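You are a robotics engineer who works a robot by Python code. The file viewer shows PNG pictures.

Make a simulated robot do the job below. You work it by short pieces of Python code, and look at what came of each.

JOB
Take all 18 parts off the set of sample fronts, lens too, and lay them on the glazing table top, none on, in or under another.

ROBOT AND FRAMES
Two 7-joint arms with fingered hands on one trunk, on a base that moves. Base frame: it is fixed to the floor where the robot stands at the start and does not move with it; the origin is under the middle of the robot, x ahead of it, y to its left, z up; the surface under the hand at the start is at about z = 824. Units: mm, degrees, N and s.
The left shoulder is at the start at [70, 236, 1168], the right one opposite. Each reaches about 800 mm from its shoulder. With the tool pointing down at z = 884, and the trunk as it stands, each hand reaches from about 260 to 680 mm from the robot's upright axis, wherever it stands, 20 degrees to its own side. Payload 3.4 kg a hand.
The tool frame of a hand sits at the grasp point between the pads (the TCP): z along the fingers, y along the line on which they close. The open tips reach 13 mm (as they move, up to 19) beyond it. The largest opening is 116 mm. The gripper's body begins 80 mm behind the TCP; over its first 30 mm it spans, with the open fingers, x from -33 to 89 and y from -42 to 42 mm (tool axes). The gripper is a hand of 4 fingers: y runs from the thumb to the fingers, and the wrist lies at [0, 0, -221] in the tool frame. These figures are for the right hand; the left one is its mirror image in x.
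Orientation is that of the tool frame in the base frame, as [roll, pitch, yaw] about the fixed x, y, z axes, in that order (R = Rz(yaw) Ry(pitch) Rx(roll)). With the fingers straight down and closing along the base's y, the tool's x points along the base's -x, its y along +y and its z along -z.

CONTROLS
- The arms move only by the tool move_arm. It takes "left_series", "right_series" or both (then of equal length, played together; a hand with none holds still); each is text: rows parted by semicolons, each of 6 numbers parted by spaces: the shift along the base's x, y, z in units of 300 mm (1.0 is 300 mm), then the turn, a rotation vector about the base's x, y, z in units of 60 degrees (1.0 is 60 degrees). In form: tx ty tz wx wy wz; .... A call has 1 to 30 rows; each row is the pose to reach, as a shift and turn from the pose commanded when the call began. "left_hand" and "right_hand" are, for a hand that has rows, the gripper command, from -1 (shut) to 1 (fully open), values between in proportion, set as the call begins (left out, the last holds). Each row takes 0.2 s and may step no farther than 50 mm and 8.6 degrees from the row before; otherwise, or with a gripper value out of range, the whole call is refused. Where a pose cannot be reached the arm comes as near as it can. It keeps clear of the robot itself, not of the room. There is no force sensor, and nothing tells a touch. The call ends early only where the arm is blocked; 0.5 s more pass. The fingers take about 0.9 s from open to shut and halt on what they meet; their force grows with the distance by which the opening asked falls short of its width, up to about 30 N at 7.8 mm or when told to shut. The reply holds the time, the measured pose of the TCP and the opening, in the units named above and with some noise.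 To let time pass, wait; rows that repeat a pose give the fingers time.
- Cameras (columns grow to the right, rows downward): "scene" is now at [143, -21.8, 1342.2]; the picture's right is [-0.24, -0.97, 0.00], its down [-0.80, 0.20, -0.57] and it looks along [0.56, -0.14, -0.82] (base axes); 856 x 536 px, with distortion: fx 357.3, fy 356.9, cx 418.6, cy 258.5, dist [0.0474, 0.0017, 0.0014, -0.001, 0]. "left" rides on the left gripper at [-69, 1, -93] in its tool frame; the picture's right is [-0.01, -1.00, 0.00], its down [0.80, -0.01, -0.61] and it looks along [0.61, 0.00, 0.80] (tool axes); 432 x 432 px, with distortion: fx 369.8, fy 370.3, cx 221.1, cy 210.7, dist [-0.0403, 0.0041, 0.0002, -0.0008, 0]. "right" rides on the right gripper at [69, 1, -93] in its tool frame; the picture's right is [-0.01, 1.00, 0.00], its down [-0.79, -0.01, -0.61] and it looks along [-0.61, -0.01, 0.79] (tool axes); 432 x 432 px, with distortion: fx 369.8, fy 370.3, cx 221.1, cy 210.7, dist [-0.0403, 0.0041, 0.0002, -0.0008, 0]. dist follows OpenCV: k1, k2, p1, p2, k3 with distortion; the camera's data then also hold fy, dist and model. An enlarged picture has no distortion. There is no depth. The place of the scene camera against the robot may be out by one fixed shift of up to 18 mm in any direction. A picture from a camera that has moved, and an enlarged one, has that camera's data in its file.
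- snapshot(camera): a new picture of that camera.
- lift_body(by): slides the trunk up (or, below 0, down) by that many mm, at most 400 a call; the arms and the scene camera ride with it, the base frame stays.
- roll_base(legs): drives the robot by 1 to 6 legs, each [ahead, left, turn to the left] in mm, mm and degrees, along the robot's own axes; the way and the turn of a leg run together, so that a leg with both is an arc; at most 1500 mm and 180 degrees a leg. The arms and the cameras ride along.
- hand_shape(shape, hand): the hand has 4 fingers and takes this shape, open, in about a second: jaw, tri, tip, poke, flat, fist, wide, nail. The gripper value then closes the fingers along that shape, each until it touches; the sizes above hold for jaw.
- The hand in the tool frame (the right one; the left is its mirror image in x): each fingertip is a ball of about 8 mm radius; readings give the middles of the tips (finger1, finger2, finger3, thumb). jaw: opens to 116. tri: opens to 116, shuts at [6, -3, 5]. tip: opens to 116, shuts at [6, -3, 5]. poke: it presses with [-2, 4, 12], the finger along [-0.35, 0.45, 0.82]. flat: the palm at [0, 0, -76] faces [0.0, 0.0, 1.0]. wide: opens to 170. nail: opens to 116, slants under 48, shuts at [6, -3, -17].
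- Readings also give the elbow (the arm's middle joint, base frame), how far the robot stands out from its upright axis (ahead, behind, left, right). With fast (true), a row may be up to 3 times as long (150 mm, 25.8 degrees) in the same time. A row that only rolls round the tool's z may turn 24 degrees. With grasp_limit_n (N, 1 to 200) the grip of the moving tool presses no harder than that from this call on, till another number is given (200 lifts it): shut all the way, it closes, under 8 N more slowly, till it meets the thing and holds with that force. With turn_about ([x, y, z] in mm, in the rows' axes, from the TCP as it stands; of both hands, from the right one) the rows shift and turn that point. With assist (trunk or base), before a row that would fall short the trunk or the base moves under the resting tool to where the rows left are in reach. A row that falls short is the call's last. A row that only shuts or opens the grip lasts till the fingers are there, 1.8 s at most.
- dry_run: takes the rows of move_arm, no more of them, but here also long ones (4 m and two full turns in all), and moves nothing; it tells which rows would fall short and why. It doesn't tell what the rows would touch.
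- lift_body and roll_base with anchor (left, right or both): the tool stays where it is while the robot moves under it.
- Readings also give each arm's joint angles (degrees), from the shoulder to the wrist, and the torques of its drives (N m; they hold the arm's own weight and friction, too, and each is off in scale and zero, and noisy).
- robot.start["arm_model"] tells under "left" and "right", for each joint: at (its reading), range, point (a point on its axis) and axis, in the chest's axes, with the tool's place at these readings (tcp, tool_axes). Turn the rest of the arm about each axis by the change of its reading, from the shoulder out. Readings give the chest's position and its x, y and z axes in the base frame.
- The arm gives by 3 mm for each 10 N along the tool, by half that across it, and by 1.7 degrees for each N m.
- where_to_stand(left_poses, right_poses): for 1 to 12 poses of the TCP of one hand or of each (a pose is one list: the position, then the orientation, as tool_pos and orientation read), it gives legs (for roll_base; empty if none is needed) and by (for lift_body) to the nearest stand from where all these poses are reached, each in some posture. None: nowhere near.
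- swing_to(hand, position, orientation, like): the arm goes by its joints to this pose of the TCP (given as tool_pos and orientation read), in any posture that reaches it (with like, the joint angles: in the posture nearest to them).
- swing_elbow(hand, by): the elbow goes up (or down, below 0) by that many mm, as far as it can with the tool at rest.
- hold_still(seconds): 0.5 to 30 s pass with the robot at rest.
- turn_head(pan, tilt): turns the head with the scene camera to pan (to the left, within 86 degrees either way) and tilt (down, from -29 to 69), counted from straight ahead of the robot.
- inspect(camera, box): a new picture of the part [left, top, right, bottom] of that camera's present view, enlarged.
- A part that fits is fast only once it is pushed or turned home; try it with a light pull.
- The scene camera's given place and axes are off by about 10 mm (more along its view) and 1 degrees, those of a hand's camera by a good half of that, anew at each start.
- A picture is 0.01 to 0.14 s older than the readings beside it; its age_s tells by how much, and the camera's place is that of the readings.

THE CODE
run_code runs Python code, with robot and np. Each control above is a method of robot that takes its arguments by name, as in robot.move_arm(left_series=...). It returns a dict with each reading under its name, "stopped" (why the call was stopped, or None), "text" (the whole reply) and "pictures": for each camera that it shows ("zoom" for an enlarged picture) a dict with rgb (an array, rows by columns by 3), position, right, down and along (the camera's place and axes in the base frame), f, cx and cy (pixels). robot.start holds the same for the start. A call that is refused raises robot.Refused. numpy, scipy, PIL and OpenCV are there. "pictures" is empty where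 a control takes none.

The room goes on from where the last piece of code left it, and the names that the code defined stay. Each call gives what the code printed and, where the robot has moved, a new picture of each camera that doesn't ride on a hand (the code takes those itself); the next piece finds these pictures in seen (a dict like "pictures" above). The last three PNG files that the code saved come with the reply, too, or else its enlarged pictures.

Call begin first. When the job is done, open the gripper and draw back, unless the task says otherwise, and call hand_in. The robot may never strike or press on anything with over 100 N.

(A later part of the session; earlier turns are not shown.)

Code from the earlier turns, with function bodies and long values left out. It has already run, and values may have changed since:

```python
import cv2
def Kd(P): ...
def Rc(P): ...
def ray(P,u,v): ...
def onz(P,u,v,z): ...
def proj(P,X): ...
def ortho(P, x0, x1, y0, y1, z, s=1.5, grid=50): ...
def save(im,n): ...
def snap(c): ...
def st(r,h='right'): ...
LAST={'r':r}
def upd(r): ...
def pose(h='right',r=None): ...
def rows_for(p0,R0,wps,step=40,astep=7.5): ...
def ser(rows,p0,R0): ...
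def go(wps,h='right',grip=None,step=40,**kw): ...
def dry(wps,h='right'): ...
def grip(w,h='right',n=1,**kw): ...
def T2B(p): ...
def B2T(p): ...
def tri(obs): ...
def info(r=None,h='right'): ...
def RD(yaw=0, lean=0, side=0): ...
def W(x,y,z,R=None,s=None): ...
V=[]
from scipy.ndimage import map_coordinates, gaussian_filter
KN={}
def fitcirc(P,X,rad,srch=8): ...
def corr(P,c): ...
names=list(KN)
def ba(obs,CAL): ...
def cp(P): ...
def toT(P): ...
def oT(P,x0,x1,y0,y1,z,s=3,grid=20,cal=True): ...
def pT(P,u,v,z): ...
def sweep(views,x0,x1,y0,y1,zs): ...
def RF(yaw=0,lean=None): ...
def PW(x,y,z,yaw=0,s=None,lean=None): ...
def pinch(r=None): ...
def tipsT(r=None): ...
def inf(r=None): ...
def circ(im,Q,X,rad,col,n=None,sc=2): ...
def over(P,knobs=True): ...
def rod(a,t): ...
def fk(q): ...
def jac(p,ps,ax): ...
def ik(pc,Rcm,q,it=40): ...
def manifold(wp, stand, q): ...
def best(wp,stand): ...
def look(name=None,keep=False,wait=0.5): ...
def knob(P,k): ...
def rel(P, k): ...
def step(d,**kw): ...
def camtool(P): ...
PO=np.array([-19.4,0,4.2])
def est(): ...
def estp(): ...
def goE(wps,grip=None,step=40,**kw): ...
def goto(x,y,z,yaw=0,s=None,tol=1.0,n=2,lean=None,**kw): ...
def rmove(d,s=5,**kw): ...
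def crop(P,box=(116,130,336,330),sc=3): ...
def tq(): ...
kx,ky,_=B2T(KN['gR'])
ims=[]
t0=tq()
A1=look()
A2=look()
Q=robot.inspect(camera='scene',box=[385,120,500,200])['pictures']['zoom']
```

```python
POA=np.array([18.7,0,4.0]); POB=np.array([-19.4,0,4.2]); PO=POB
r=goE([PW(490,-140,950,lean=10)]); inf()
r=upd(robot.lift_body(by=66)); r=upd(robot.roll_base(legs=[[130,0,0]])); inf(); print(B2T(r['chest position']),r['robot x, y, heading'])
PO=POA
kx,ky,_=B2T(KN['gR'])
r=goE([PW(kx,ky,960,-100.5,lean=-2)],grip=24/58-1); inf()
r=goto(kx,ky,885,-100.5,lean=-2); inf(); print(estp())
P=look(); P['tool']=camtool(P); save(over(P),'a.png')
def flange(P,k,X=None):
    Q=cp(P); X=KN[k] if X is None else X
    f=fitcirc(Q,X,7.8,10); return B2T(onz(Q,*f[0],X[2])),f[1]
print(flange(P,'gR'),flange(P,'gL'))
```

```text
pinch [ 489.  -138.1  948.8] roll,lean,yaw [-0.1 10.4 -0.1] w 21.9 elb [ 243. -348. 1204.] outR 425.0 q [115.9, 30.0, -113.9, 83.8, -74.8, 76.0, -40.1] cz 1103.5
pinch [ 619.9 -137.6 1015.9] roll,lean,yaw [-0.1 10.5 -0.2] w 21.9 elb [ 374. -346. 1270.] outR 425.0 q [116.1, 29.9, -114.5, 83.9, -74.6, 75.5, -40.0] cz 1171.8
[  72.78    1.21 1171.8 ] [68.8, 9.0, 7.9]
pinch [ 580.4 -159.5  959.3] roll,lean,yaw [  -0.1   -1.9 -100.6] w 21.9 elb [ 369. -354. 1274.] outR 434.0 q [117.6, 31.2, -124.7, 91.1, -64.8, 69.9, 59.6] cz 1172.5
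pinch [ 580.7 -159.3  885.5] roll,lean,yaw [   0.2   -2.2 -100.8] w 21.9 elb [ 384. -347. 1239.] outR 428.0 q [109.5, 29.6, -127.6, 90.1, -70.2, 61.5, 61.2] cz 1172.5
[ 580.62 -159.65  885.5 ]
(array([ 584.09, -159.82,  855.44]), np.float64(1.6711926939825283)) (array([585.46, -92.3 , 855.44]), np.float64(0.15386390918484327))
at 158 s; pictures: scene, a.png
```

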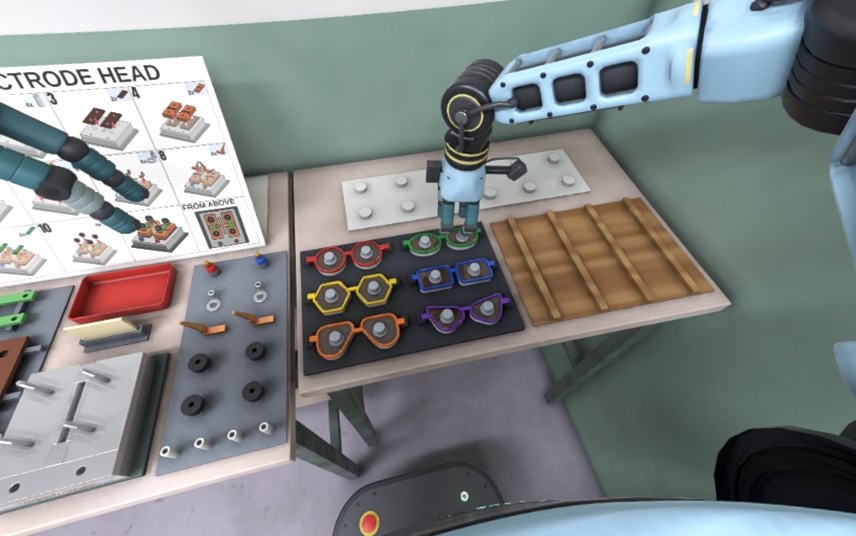

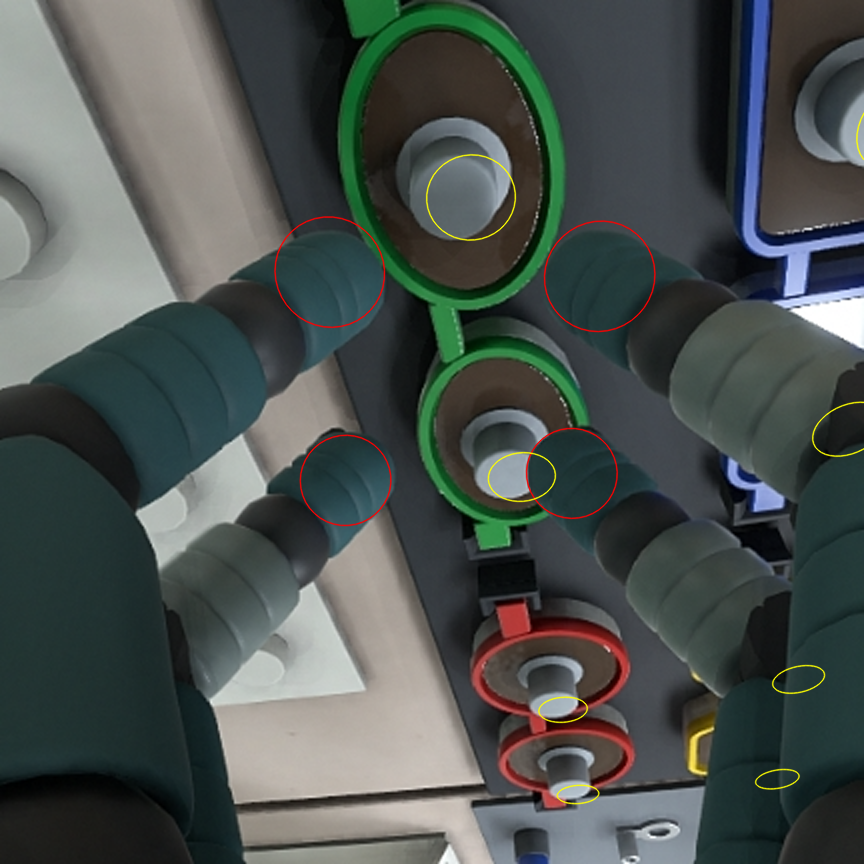

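```python
KT={k:B2T(KN[k])[:2] for k in names}
def cT(P): return toT(cp(P))
def fingermask(P):
    c=P['rgb'].astype(float); m=((c[...,1]-c[...,0]>12)&(c[...,2]-c[...,0]>12)&(np.abs(c[...,1]-c[...,2])<0.5*(c[...,1]-c[...,0])+2))
    return cv2.dilate(cv2.morphologyEx(m.astype(np.uint8),cv2.MORPH_OPEN,np.ones((5,5))),np.ones((5,5)))
def findknob(P,xy,ztop=855.5,srch=6,cyl=(7.85,11.0,11.8)):
    Q=cT(P); rgb=np.stack([gaussian_filter(P['rgb'][...,i].astype(float),0.7) for i in range(3)],-1); fm=fingermask(P)
    a=np.linspace(0,2*np.pi,60,endpoint=False); c=np.stack([np.cos(a),np.sin(a),0*a],1)
    X=np.r_[xy,ztop]; top=X+c*cyl[0]; bot=top-[0,0,cyl[2]]; fl=X-[0,0,cyl[2]]+c*cyl[1]
    hull=cv2.convexHull(np.vstack([proj(Q,top),proj(Q,bot)]).astype(np.float32))
    vis=np.array([cv2.pointPolygonTest(hull,(float(u),float(v)),True)<-1.5 for u,v in proj(Q,fl)])
    pts=np.vstack([top,fl[vis]]); nr=np.vstack([c,c[vis]])
    p=proj(Q,pts); t=proj(Q,pts+np.cross([0,0,1],nr)*0.1)-p; n=np.stack([t[:,1],-t[:,0]],1); n/=np.linalg.norm(n,axis=1)[:,None]
    Jx=proj(Q,pts+[1,0,0])-p; Jy=proj(Q,pts+[0,1,0])-p
    def sc(D):
        q=p+D[:,0,None,None]*Jx+D[:,1,None,None]*Jy
        f=lambda im,q: map_coordinates(im,[q[...,1],q[...,0]],order=1,mode='nearest')
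        df=np.sqrt(sum((f(rgb[...,i],q+n)-f(rgb[...,i],q-n))**2 for i in range(3))/3)
        ok=(f(fm.astype(float),q)<0.1)&(q.min(-1)>1)&(q.max(-1)<430)
        return (np.sqrt(df)*ok).sum(1)/(ok.sum(1)+8)
    G=lambda r,s: np.stack(np.meshgrid(*[np.arange(-r,r+1e-6,s)]*2),-1).reshape(-1,2)
    D=G(srch,0.33); d=D[sc(D).argmax()]; D=d+G(0.4,0.1); s=sc(D); d=D[s.argmax()]
    return np.array(xy)+d,round(s.max(),2)
for k in ('gR','gL','rR','rL'): 
    xy,s=findknob(P,KT[k]); print(k,xy-KT[k],s)
for i,ks in ((0,['pR','bL']),(4,['gR','bR']),(6,['gR','bR']),(7,['yL','rR'])):
    for k in ks: xy,s=findknob(V[i],KT[k]); print(i,k,xy-KT[k],s)
for k in ('gR','bR'): xy,s=findknob(A2,KT[k]); print('A2',k,xy-KT[k],s)
```

```text
gR [ 3.01 -0.29] 5.47
gL [ 2.91 -1.05] 6.67
rR [ 2.58 -3.03] 7.44
rL [ 2.68 -4.25] 7.36
0 pR [-0.06 -0.29] 6.95
0 bL [ 0.27 -0.16] 6.89
4 gR [1.36 0.17] 7.58
4 bR [1.16 0.17] 7.82
6 gR [0.93 1.26] 7.41
6 bR [1.36 1.16] 6.6
7 yL [ 1.69 -1.15] 5.96
7 rR [ 1.36 -0.49] 7.11
A2 gR [1.49 1.82] 6.2
A2 bR [0.6  1.16] 6.73
at 158 s; pictures: none, as the robot has not moved
```

```python
xy,s=findknob(P,KT['gR'])
goto(xy[0],xy[1]+0.5,868,-100.5,lean=-2,s=8); P=look(); xy2,s=findknob(P,xy); print(xy,xy2,s,estp())
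goto(xy2[0],xy2[1],852.3,-100.5,lean=-2,s=4,n=1); print(estp()); A1=look(); inf(); print(LAST['r']['right_fingertips'])
r=grip(0,n=2,grasp_limit_n=15); A2=look(); inf(); print(LAST['r']['right_fingertips'],estp())
save(np.hstack([crop(A1,(100,60,360,330)),crop(A2,(100,60,360,330))]),'a.png')
def zoomT(X,w=55,name=None):
    Ps=snap('scene'); u,v=proj(Ps,T2B(X))[0]
    Q=robot.inspect(camera='scene',box=[int(u-w),int(v-w*0.626),int(u+w),int(v+w*0.626)])['pictures']['zoom']
    if name: save(Q['rgb'],name)
    return Q
Q=zoomT([570,-135,860],name='b.png')
```

```text
[ 584.02 -159.65] [ 582.74 -160.04] 5.14 [ 584.38 -159.7   867.91]
[ 581.79 -160.63  853.17]
pinch [ 582.2 -160.5  853.7] roll,lean,yaw [   0.6   -1.9 -100.6] w 23.6 elb [ 390. -344. 1220.] outR 424.0 q [104.9, 28.8, -127.3, 88.1, -73.8, 59.3, 62.0] cz 1170.0
[[18.5, 20.6, 4.6], [-19.6, 19.8, 5.3], [-20.0, -20.4, 4.2], [18.9, -19.9, 4.8]]
pinch [ 582.4 -160.8  852.7] roll,lean,yaw [   0.5   -2.1 -100.5] w 7.3 elb [ 390. -344. 1218.] outR 425.0 q [104.7, 28.9, -127.2, 88.1, -73.6, 59.2, 61.6] cz 1170.0
[[19.6, 14.7, 3.5], [-18.7, 8.2, 5.5], [-19.5, -3.7, 3.5], [19.5, -13.5, 4.8]] [ 582.73 -159.96  851.89]
at 164 s; pictures: scene, a.png, b.png
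```

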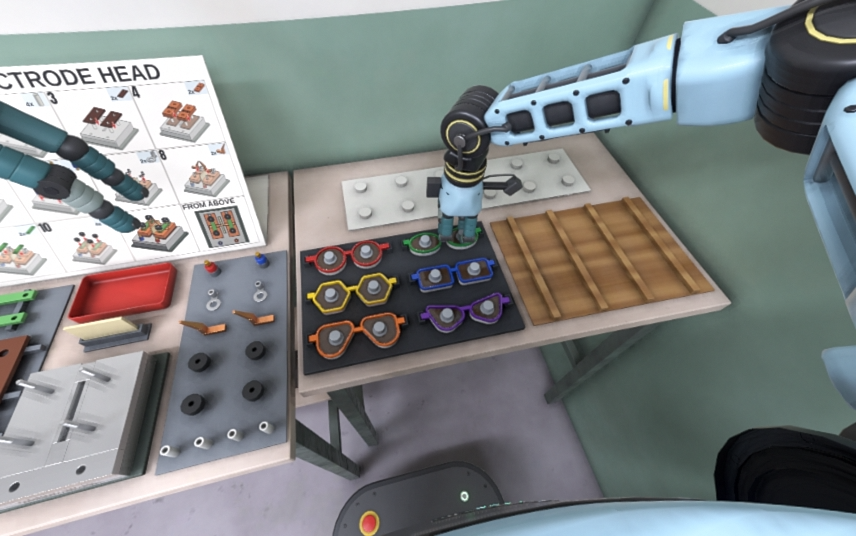

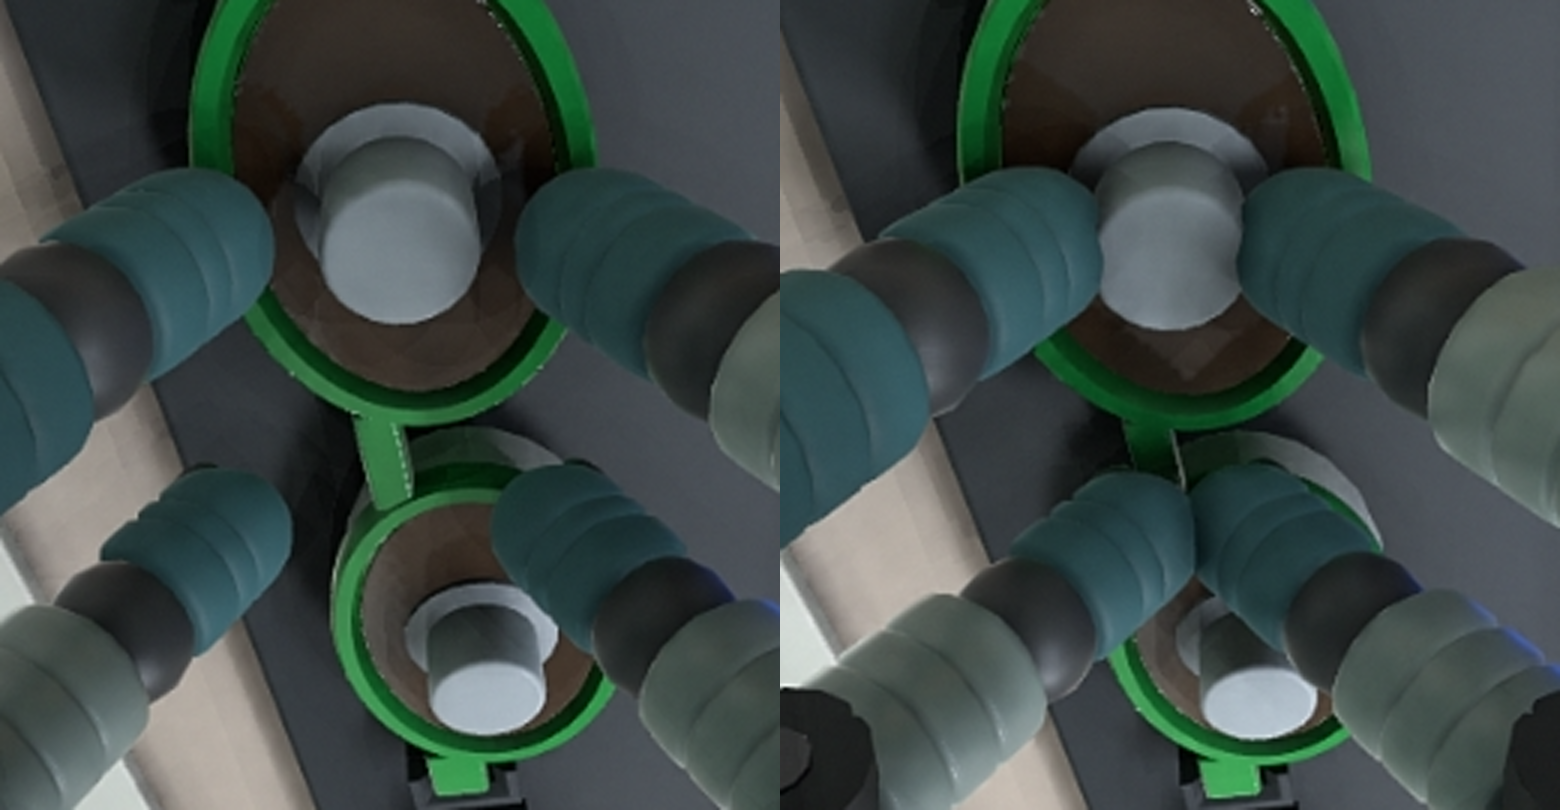

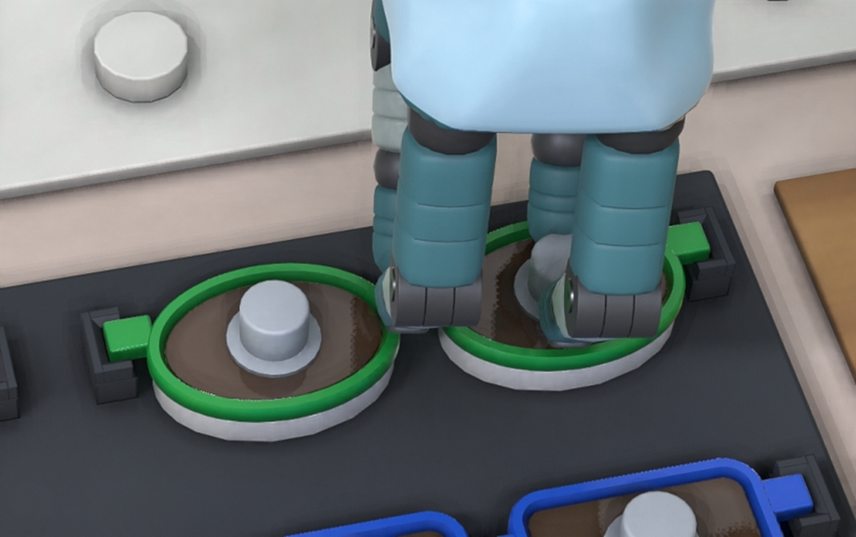

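```python
def lever(deg,dz,pivot,n=4):
    p,R=pose(); ax=R.apply([0,1,0]); ax[2]=0; ax/=np.linalg.norm(ax)   # + raises pair A
    rows='; '.join('0 0 %.5f %.5f %.5f %.5f'%(dz*i/n/300,*(ax*deg*i/n/60)) for i in range(1,n+1))
    r=upd(robot.move_arm(right_series=rows,turn_about=[float(v) for v in R.apply(pivot)]))
    if r['stopped']: print('STOPPED',r['stopped'])
    return r
ims=[];t0=tq()
for deg,dz in ((5,-1.5),(4,0),(4,0)):
    lever(deg,dz,POB); P=look(); ims.append(crop(P,(100,30,360,330),2)); inf(); print(estp(),tq()-t0,LAST['r']['right_fingertips'])
save(np.hstack(ims),'a.png'); Q=zoomT([570,-135,860],name='b.png')
```

```text
pinch [ 582.  -158.6  854.8] roll,lean,yaw [   0.3    2.2 -100.2] w 8.5 elb [ 396. -327. 1221.] outR 409.0 q [104.8, 25.3, -127.7, 85.8, -73.6, 62.7, 62.8] cz 1170.0
[ 582.41 -159.74  854.82] [-0.07  0.09 -0.7  -0.85 -0.52  0.08  0.1 ] [[19.1, 13.2, 3.8], [-18.2, 4.9, 2.3], [-19.6, -4.6, 2.9], [18.7, -12.6, 3.9]]
pinch [ 583.5 -160.   857.2] roll,lean,yaw [   0.2    6.9 -100.3] w 8.6 elb [ 401. -310. 1222.] outR 391.0 q [104.8, 21.6, -128.4, 83.2, -73.7, 66.2, 64.2] cz 1170.0
[ 582.34 -160.74  857.34] [-0.58  0.12 -0.85  0.26 -0.01  0.2   0.1 ] [[19.1, 13.2, 3.8], [-18.2, 4.9, 2.3], [-19.6, -4.6, 2.9], [18.7, -12.6, 3.9]]
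pinch [ 583.1 -158.1  859.6] roll,lean,yaw [   0.5   10.9 -100.3] w 8.6 elb [ 404. -303. 1214.] outR 382.0 q [102.1, 19.8, -125.4, 80.9, -77.4, 71.4, 66.0] cz 1173.7
[ 583.18 -158.39  859.17] [-0.26 -0.16 -1.08  0.34  0.02  0.22  0.08] [[19.1, 13.2, 3.8], [-18.2, 4.9, 2.3], [-19.6, -4.6, 2.9], [18.7, -12.6, 3.9]]
at 169 s; pictures: scene, a.png, b.png
```

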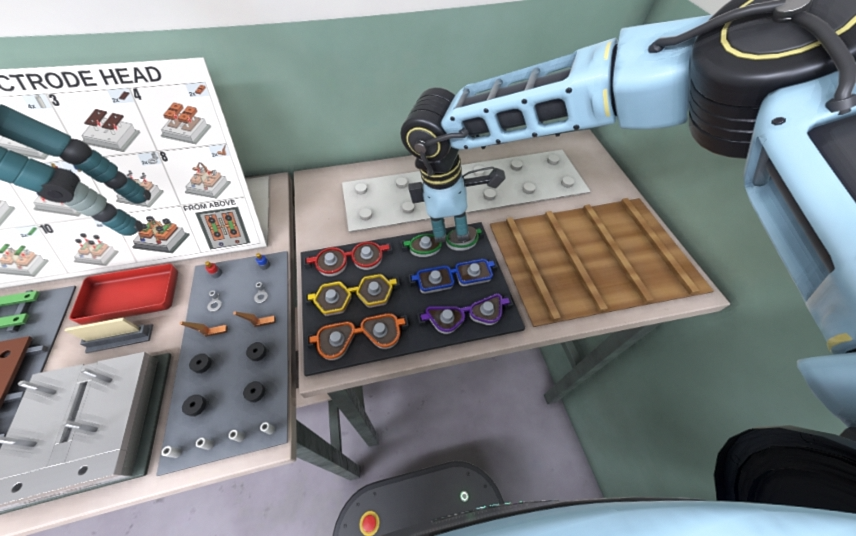

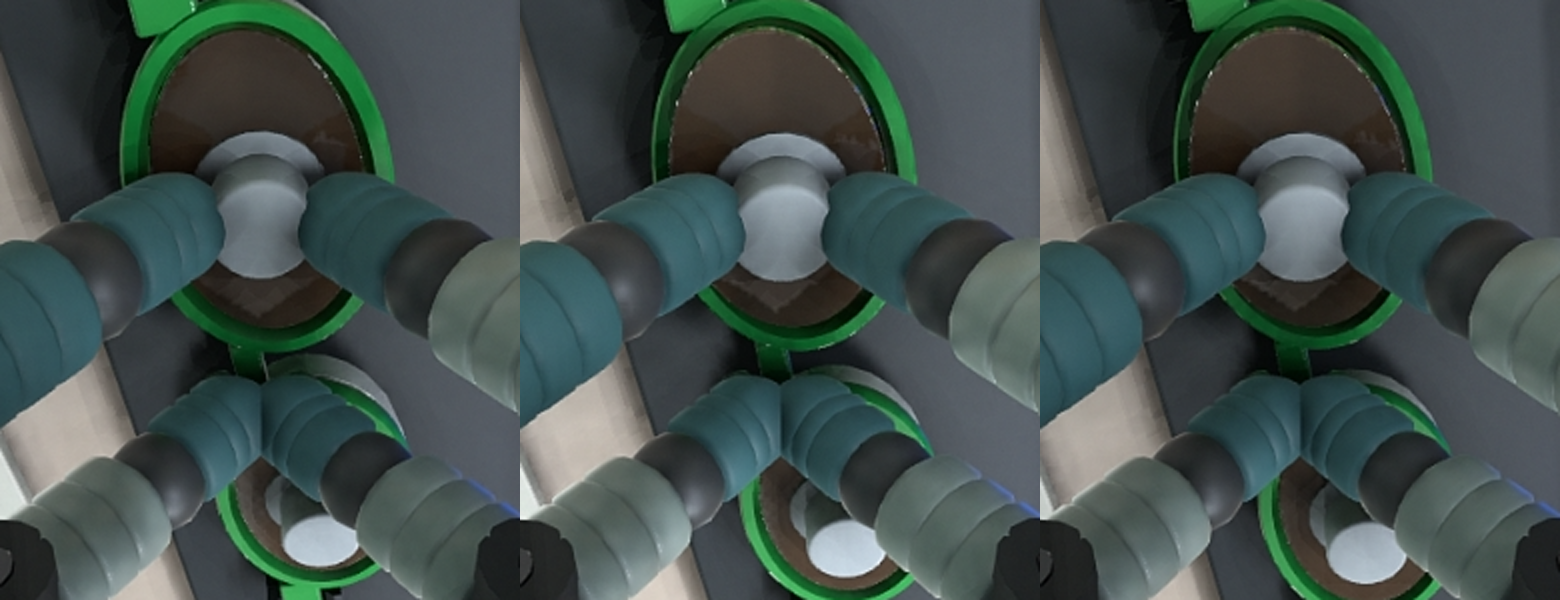

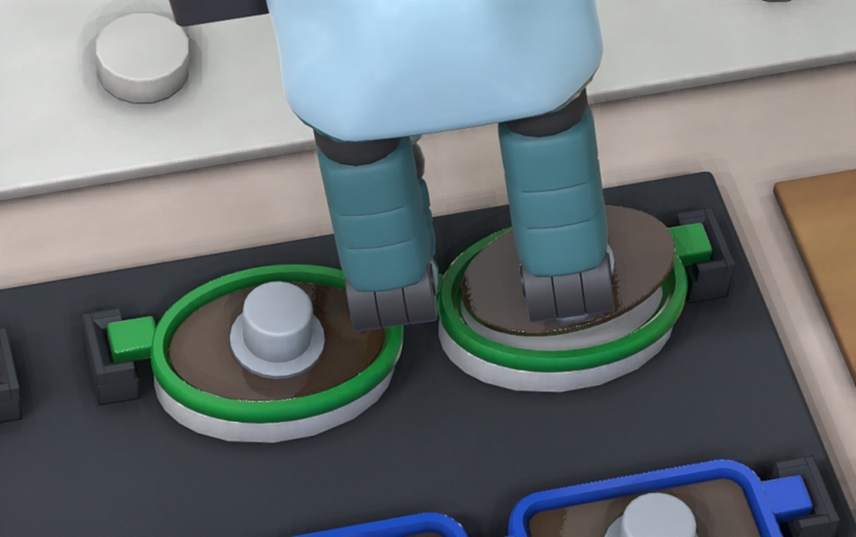

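```python
rmove([0,0,20],s=4); 
r=goto(582,-160,895,-100.5,lean=-2,s=10,n=0); P=look('a.png'); inf()
Q=zoomT([580,-150,870],name='b.png')
zs=np.arange(818,846,0.5)
for n,v,b in [('mat BR corner',[6,9,10,13,14],(608,630,-220,-203)),('mat BL',[1,7,8],(606,632,118,137)),('mat FR',[4,6,14],(385,412,-220,-195)),('tray BL',[6,9,10,13],(605,630,-238,-219)),('sheet FL',[1,2,8],(645,668,28,55)),('sheet FR',[11,12,13,15],(645,668,-470,-445)),('table FL',[3,7,4],(362,392,120,150)),('rail end',[10,11,12,13],(605,630,-278,-250)),('bridge',[0,4,5,6,14],(505,525,-135,-115))]:
    s=sweep(v,*b,zs); print(n,zs[s.argmax()],s.max().round(2))
```

```text
pinch [ 580.9 -160.1  895.9] roll,lean,yaw [   0.1   -2.1 -100.6] w 8.6 elb [ 383. -357. 1229.] outR 438.0 q [105.8, 32.4, -120.8, 90.0, -74.7, 66.5, 62.1] cz 1174.3
code16:9: RuntimeWarning: invalid value encountered in divide
  G=[np.stack(np.gradient(a)) for a in I]; G=[g/np.linalg.norm(g) for g in G]
mat BR corner 818.0 nan
mat BL 829.5 0.35
mat FR 828.5 0.05
tray BL 818.0 0.21
sheet FL 825.5 0.71
sheet FR 818.0 0.64
table FL 823.5 0.32
rail end 827.5 0.47
bridge 845.0 0.41
at 172 s; pictures: scene, a.png, b.png
```

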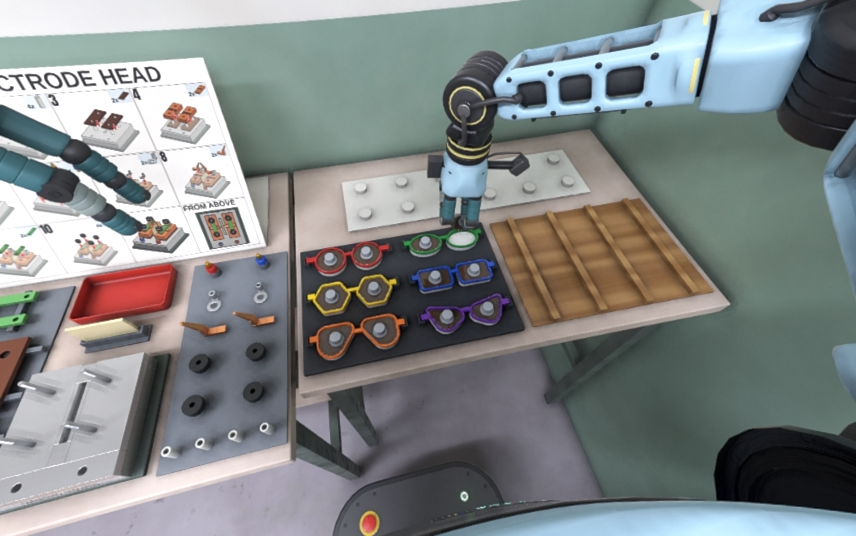

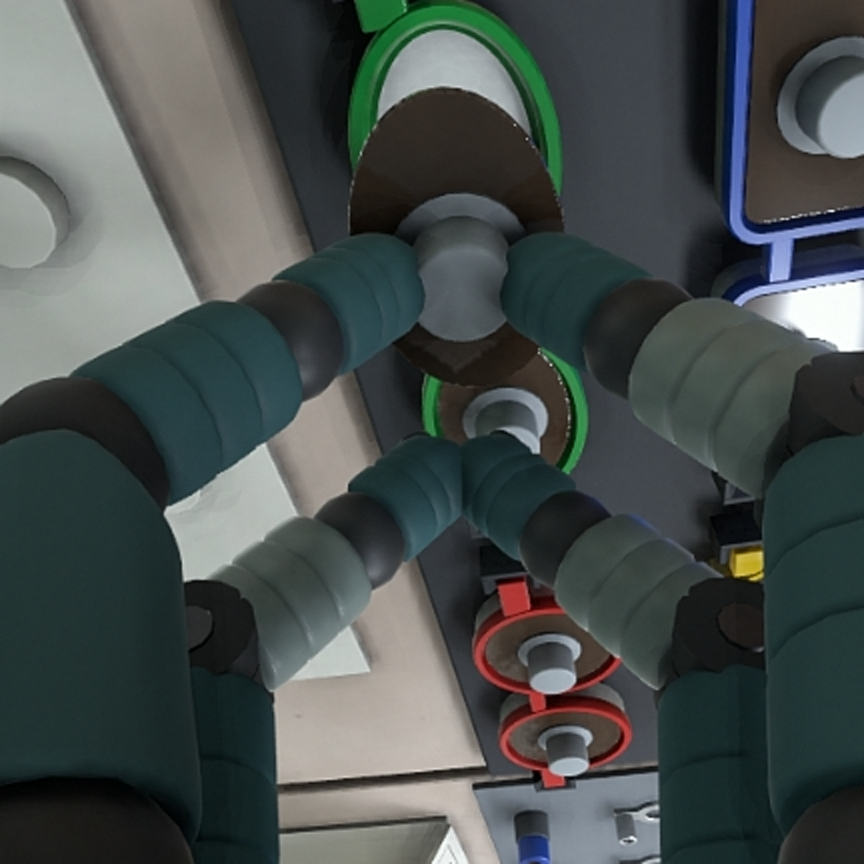

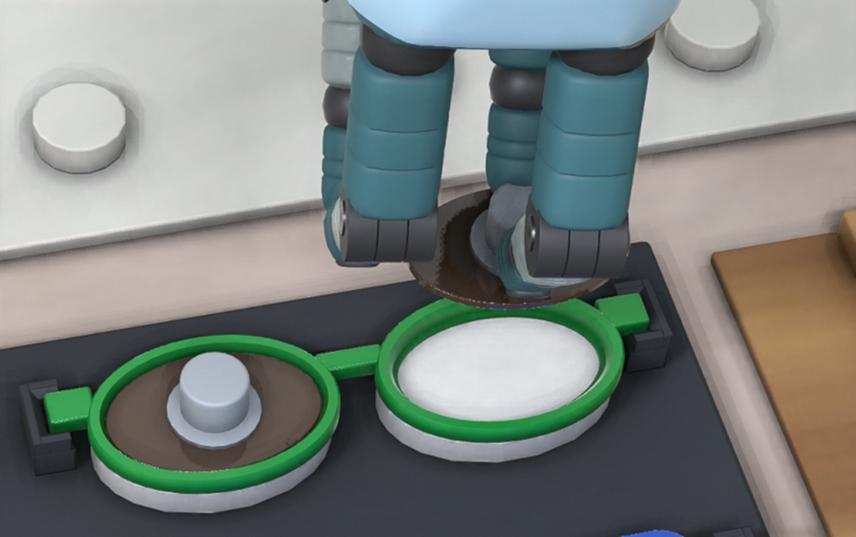

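```python
r=goE([PW(637,-300,895,-100.5,lean=-2)],step=25); inf()
r=goE([PW(637,-425,885,-100.5,lean=-2)],step=25); inf()
r=goto(637,-425,858,-100.5,lean=-2,s=8); P=look(); print(estp())
save(np.hstack([cv2.resize(P['rgb'],None,fx=2,fy=2,interpolation=cv2.INTER_CUBIC),oT(P,580,724,-470,-330,824,6,10)]),'a.png')
e=estp(); print(findknob(P,e[:2],e[2]+3.5))
```

```text
pinch [ 636.4 -301.2  895.5] roll,lean,yaw [  -0.4   -2.  -100.6] w 8.6 elb [ 364. -396. 1208.] outR 472.0 q [102.0, 41.6, -119.7, 72.1, -72.4, 71.6, 36.4] cz 1174.1
pinch [ 636.8 -425.   884.9] roll,lean,yaw [   0.1   -2.  -100.5] w 8.6 elb [ 341. -425. 1189.] outR 513.0 q [98.3, 49.7, -118.4, 60.2, -72.0, 73.0, 17.5] cz 1174.1
[ 636.29 -424.67  858.43]
(array([ 636.66, -424.5 ]), np.float64(3.25))
at 178 s; pictures: scene, a.png
```

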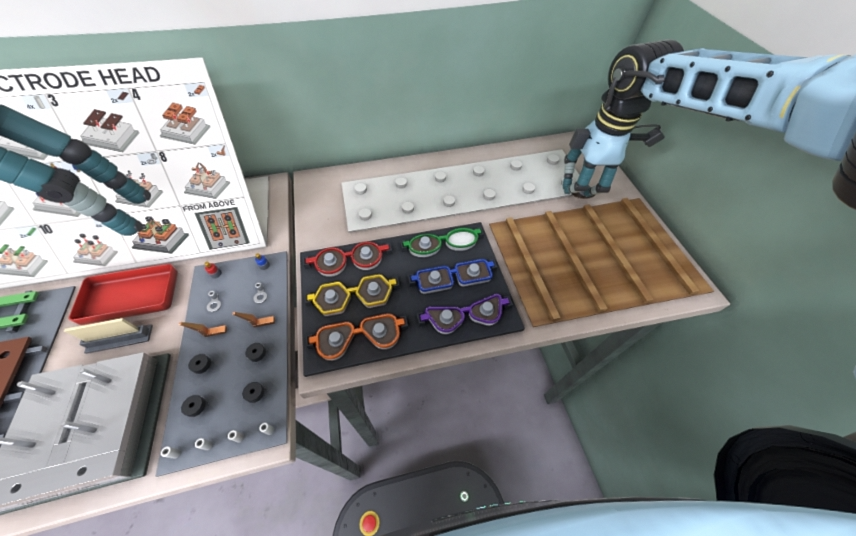

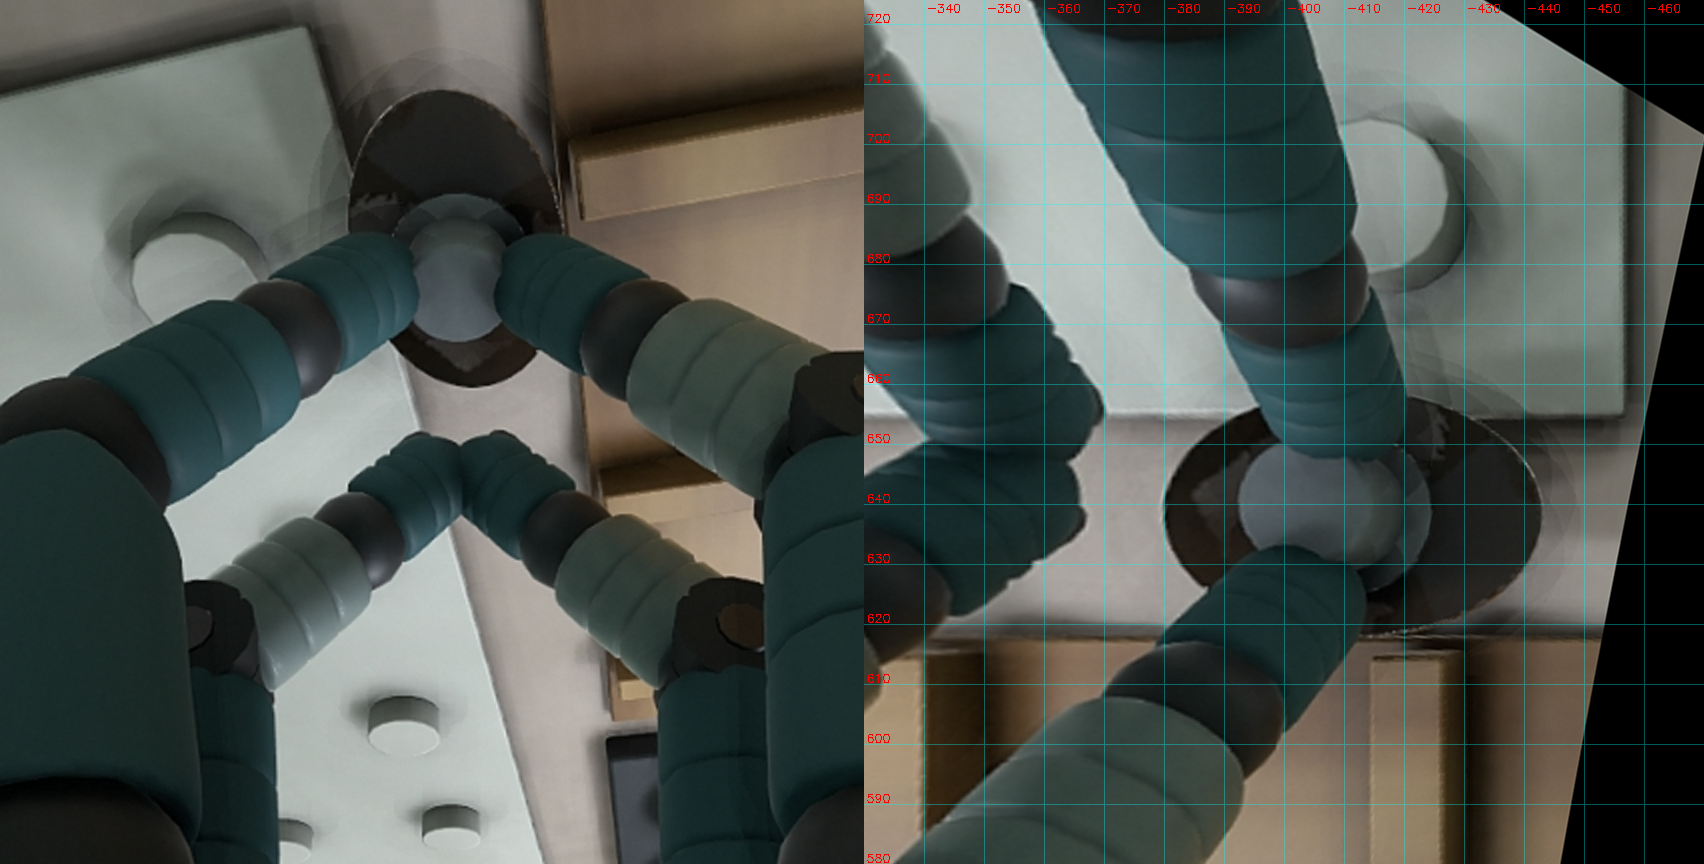

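```python
goto(636.4,-425,843,-100.5,lean=-2,s=5,tol=0.8); print(estp()); ims=[]
for d in (4,2,1.5):
    rmove([0,0,-d],s=2); P=look(); print(estp(),LAST['r']['right_fingertips']); ims.append(crop(P,(130,30,330,260),2))
grip(22,n=2); P=look(); ims.append(crop(P,(130,30,330,260),2)); print(estp(),LAST['r']['right_fingertips'])
rmove([0,0,12],s=3); rmove([0,0,40],s=12); P=look()
save(np.hstack(ims),'a.png'); save(oT(P,590,690,-480,-330,825,7,10),'b.png')
for zt in (838,839,840,841): print(zt,findknob(P,[636.4,-425],zt))
```

```text
[ 636.04 -425.54  842.17]
[ 636.72 -425.39  838.58] [[19.3, 11.2, 3.9], [-18.2, 4.9, 2.3], [-19.6, -4.6, 2.9], [19.2, -14.3, 5.5]]
[ 636.9  -425.22  835.48] [[19.3, 11.2, 3.9], [-18.2, 4.9, 2.3], [-19.6, -4.6, 2.9], [19.2, -13.6, 4.4]]
[ 636.95 -424.79  835.41] [[19.3, 11.2, 3.9], [-18.2, 4.9, 2.3], [-19.6, -4.6, 2.9], [19.2, -13.6, 4.4]]
[ 640.56 -425.69  837.52] [[18.7, 16.8, 3.7], [-18.9, 18.5, 4.4], [-19.5, -19.5, 3.4], [19.0, -18.2, 4.9]]
838 (array([ 638.65, -425.39]), np.float64(5.82))
839 (array([ 638.65, -425.82]), np.float64(5.55))
840 (array([ 638.65, -426.15]), np.float64(5.24))
841 (array([ 638.65, -426.48]), np.float64(4.9))
at 190 s; pictures: scene, a.png, b.png
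```

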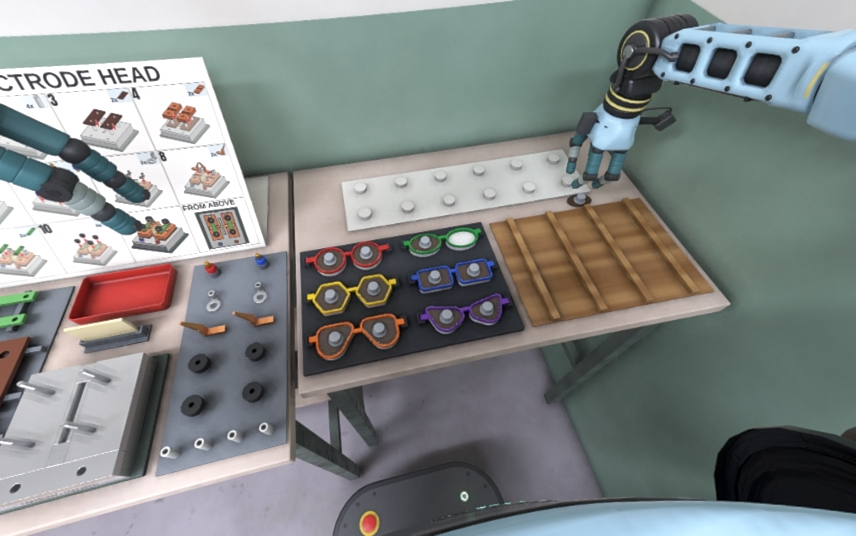

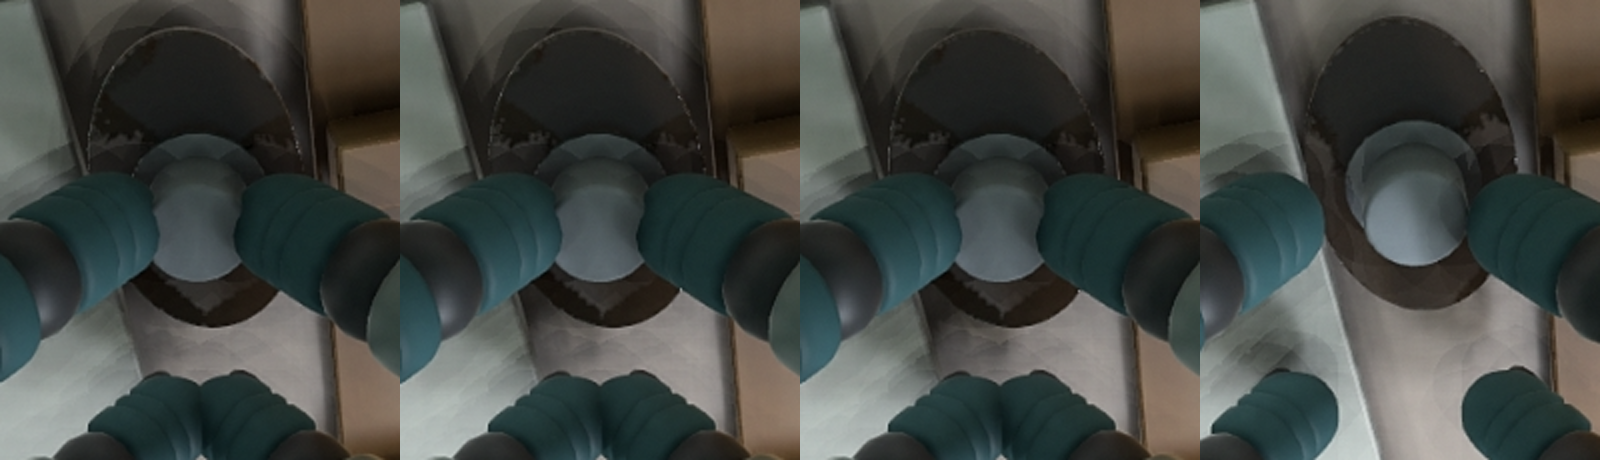

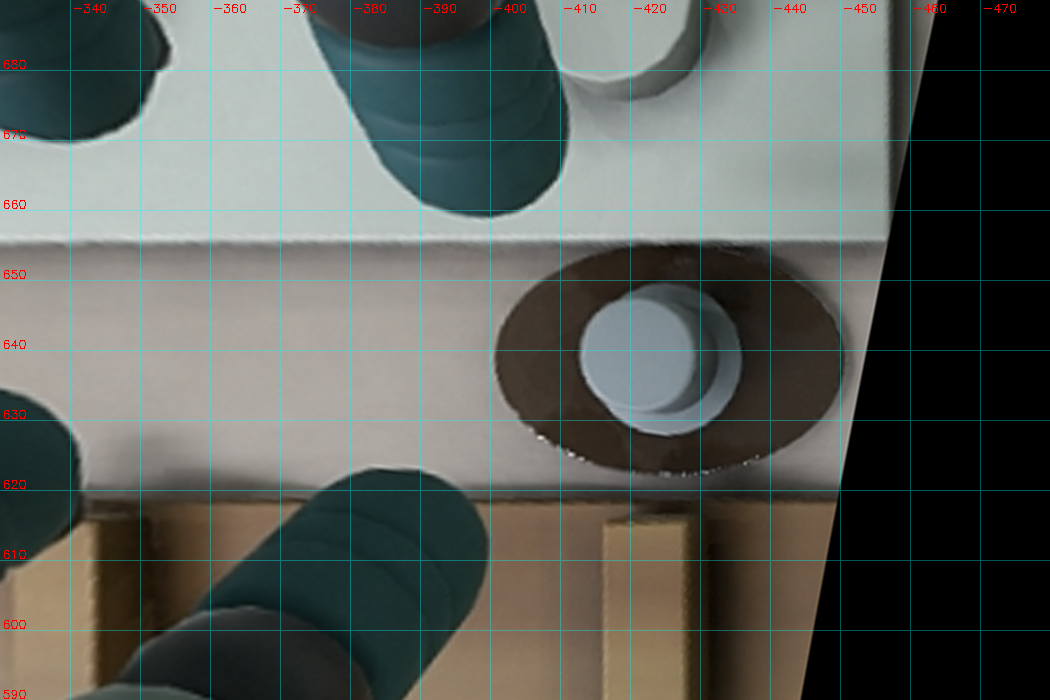

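```python
def extract(k,zg=852.3,off=10.5):
    global PO
    sg=1 if k[1]=='R' else -1
    PO=POA if sg>0 else POB; piv=POB if sg>0 else POA
    yaw=-90-off*sg; ln=-2*sg; xy=KT[k]
    e=estp()
    r=goE([PW(xy[0],xy[1],max(895,min(e[2],920)),yaw,lean=ln),PW(xy[0],xy[1],882,yaw,lean=ln)],grip=23/58-1,step=35)
    if r['stopped']: return
    P=look(); xy1,s1=findknob(P,xy)
    goto(xy1[0],xy1[1],867,yaw,lean=ln,s=8,n=1); P=look(); xy2,s2=findknob(P,xy1,srch=4)
    print(k,'knob',xy1,s1,xy2,s2,'stored',xy)
    if np.linalg.norm(xy2-xy1)>3 or min(s1,s2)<3.5:
        save(cv2.resize(P['rgb'],None,fx=2,fy=2),'a.png'); raise Exception('unsure')
    xy2=0.4*xy1+0.6*xy2
    goto(xy2[0],xy2[1],zg,yaw,lean=ln,s=4,n=1,tol=1.3)
    grip(0,n=2,grasp_limit_n=15); A=look(); e=estp(); print('grasp',e,LAST['r']['right_fingertips'])
    lever(5*sg,-1.5,piv); lever(8*sg,0,piv,6); B=look(); print('lever',estp(),LAST['r']['right_fingertips'])
    Q=zoomT([xy[0]-10,xy[1]+30*sg,860])
    rmove([0,0,5],s=2.5); Q2=zoomT([xy[0]-10,xy[1]+30*sg,860])
    save(np.vstack([np.hstack([A['rgb'],B['rgb']])[:330,:856],cv2.resize(np.hstack([Q['rgb'],Q2['rgb']]),(856,268),interpolation=cv2.INTER_AREA)]),'a.png')
    global HOLD; HOLD=dict(k=k,yaw=yaw,ln=ln,zg=e[2],xy=xy2)
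r=goE([PW(630,-300,900,-95,lean=0)],step=30); inf()
extract('gL'); inf()
```

```text
pinch [ 629.1 -298.4  899.5] roll,lean,yaw [  0.2  -0.1 -95.1] w 22.2 elb [ 359. -398. 1213.] outR 476.0 q [104.6, 42.3, -121.6, 76.4, -73.8, 71.7, 34.3] cz 1171.4
gL knob [582.48 -90.86] 6.26 [581.91 -91.23] 6.16 stored [580.99 -90.8 ]
grasp [583.13 -90.69 852.07] [[18.6, 7.0, 3.9], [-19.3, 13.3, 4.1], [-19.1, -12.8, 4.4], [18.7, -2.9, 3.9]]
lever [583.65 -90.84 860.12] [[18.6, 7.0, 3.9], [-19.3, 13.3, 4.1], [-19.1, -12.8, 4.4], [18.0, -2.8, 3.7]]
pinch [582.3 -90.8 864.3] roll,lean,yaw [  0.1 -11.3 -79.6] w 1.3 elb [ 386. -358. 1191.] outR 435.0 q [97.2, 32.2, -115.5, 85.2, -72.0, 62.0, 36.3] cz 1169.3
at 204 s; pictures: scene, a.png
```

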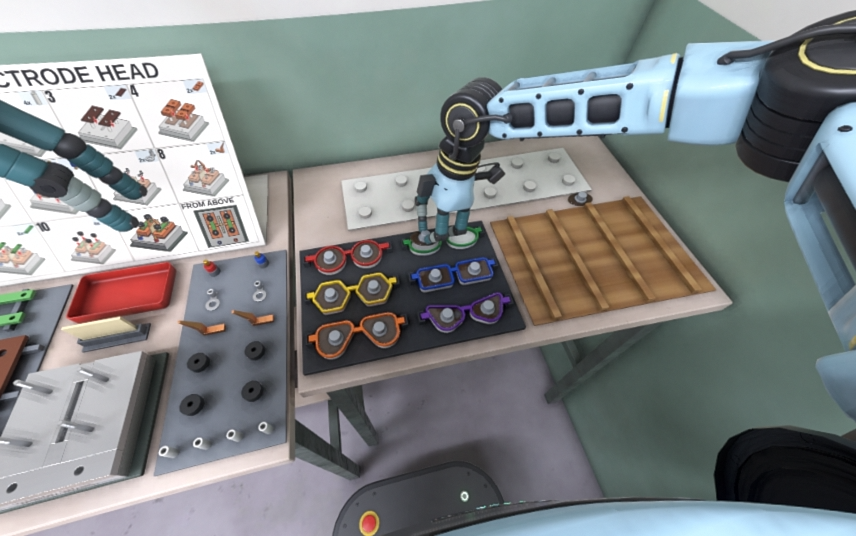

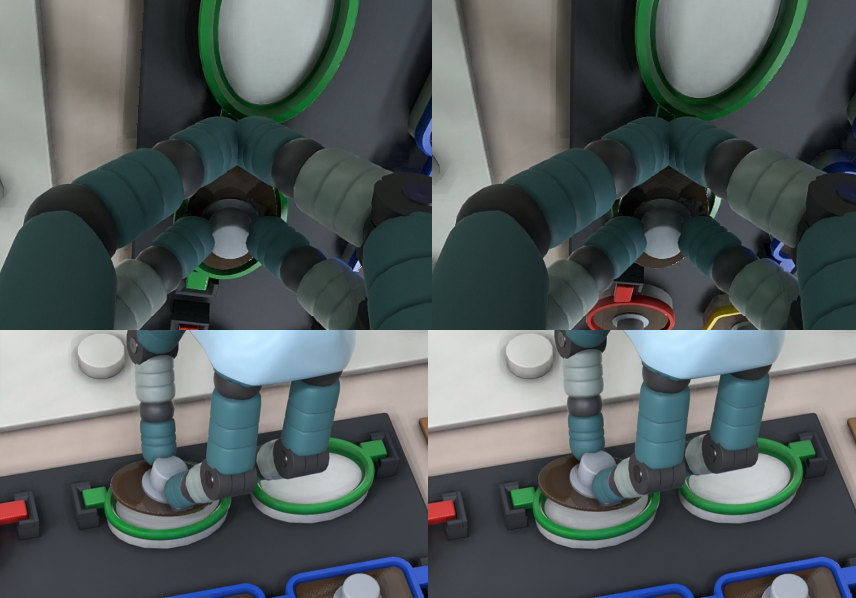

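```python
PLACED={}
def lay(x,y,dyaw=0,zp=836.0,via=(),name='b.png',ln=None,zt=895):
    h=HOLD; yaw=h['yaw']+dyaw; ln=h['ln'] if ln is None else ln; zp=zp+(h['zg']-852.0)
    e=estp()
    r=goE([PW(e[0],e[1],max(e[2],880),h['yaw'],8,lean=ln)]+[PW(*v,lean=ln) for v in via]+[PW(x,y,zt,yaw,lean=ln)],step=28)
    if r['stopped']: raise Exception('stopped')
    inf()
    goto(x,y,zp+18,yaw,lean=ln,s=12,n=0); P0=look()
    goto(x,y,zp+6,yaw,lean=ln,s=5,tol=0.9)
    goto(x,y,zp,yaw,lean=ln,s=2,n=0); print('down',estp())
    grip(21,n=2); print('open',estp())
    rmove([0,0,12],s=3); rmove([0,0,42],s=14); P=look()
    xy,s=findknob(P,[x,y],838.3); print('lies at',xy,s); PLACED[h['k']]=xy
    save(np.hstack([P0['rgb'],P['rgb'],oT(P,x-54,x+54,y-70,y+70,825,4,10)]),name)
lay(636.5,-365)
```

```text
pinch [ 634.9 -365.9  895.4] roll,lean,yaw [  0.    1.7 -79.4] w 1.3 elb [ 342. -419. 1200.] outR 496.0 q [102.4, 48.2, -121.5, 65.9, -74.7, 73.5, 3.5] cz 1172.7
down [ 636.75 -365.88  835.74]
open [ 636.77 -365.78  835.62]
lies at [ 637.2  -365.72] 6.46
at 217 s; pictures: scene, b.png
```

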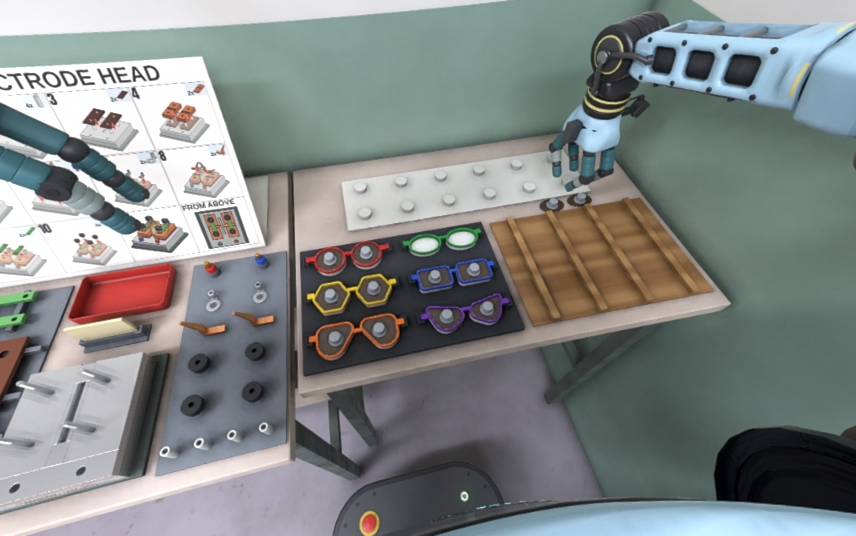

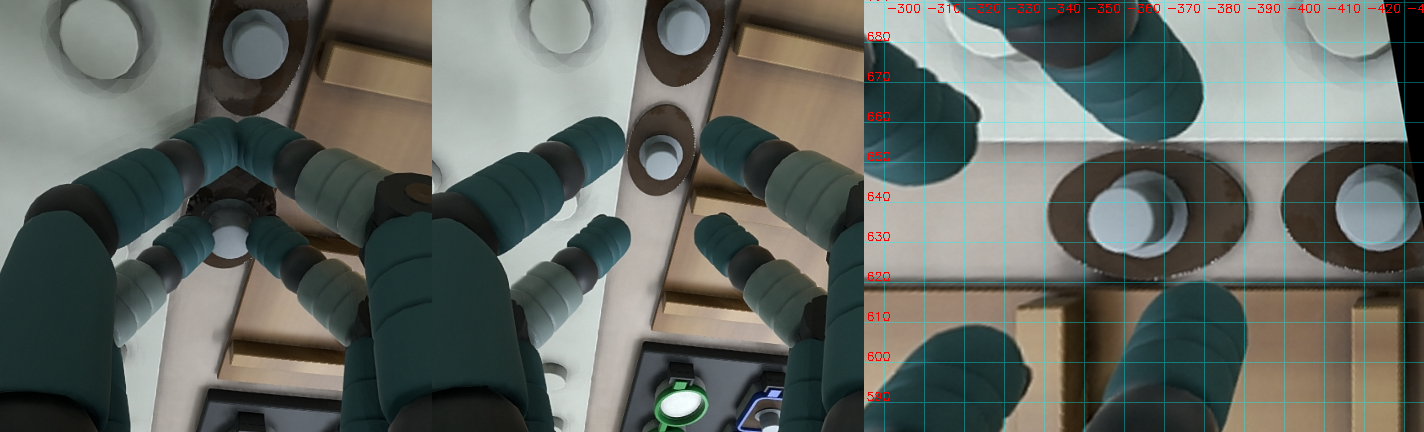

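```python
r=goE([PW(560,-200,905,-90,lean=0)],step=35); inf()
extract('pR'); inf()
```

```text
pinch [ 559.  -200.9  905.1] roll,lean,yaw [  0.2   0.1 -89.8] w 23.0 elb [ 343. -417. 1229.] outR 495.0 q [110.6, 46.7, -123.3, 100.2, -78.9, 70.1, 48.1] cz 1171.8
pR knob [ 434.48 -158.47] 5.5 [ 433.55 -158.38] 5.41 stored [ 434.11 -157.65]
grasp [ 433.73 -159.04  851.55] [[19.2, 12.5, 4.6], [-19.6, 5.0, 4.0], [-18.7, -5.3, 4.2], [18.5, -14.1, 3.5]]
lever [ 434.1  -157.6   859.22] [[18.9, 10.1, 4.7], [-19.4, 1.4, 2.4], [-19.4, -4.5, 3.8], [19.5, -11.4, 3.7]]
pinch [ 432.6 -158.4  862.6] roll,lean,yaw [  -0.2   10.9 -100.2] w 8.4 elb [ 381. -357. 1231.] outR 434.0 q [107.8, 32.4, -125.2, 119.4, -87.9, 71.6, 92.6] cz 1171.3
at 232 s; pictures: scene, a.png
```

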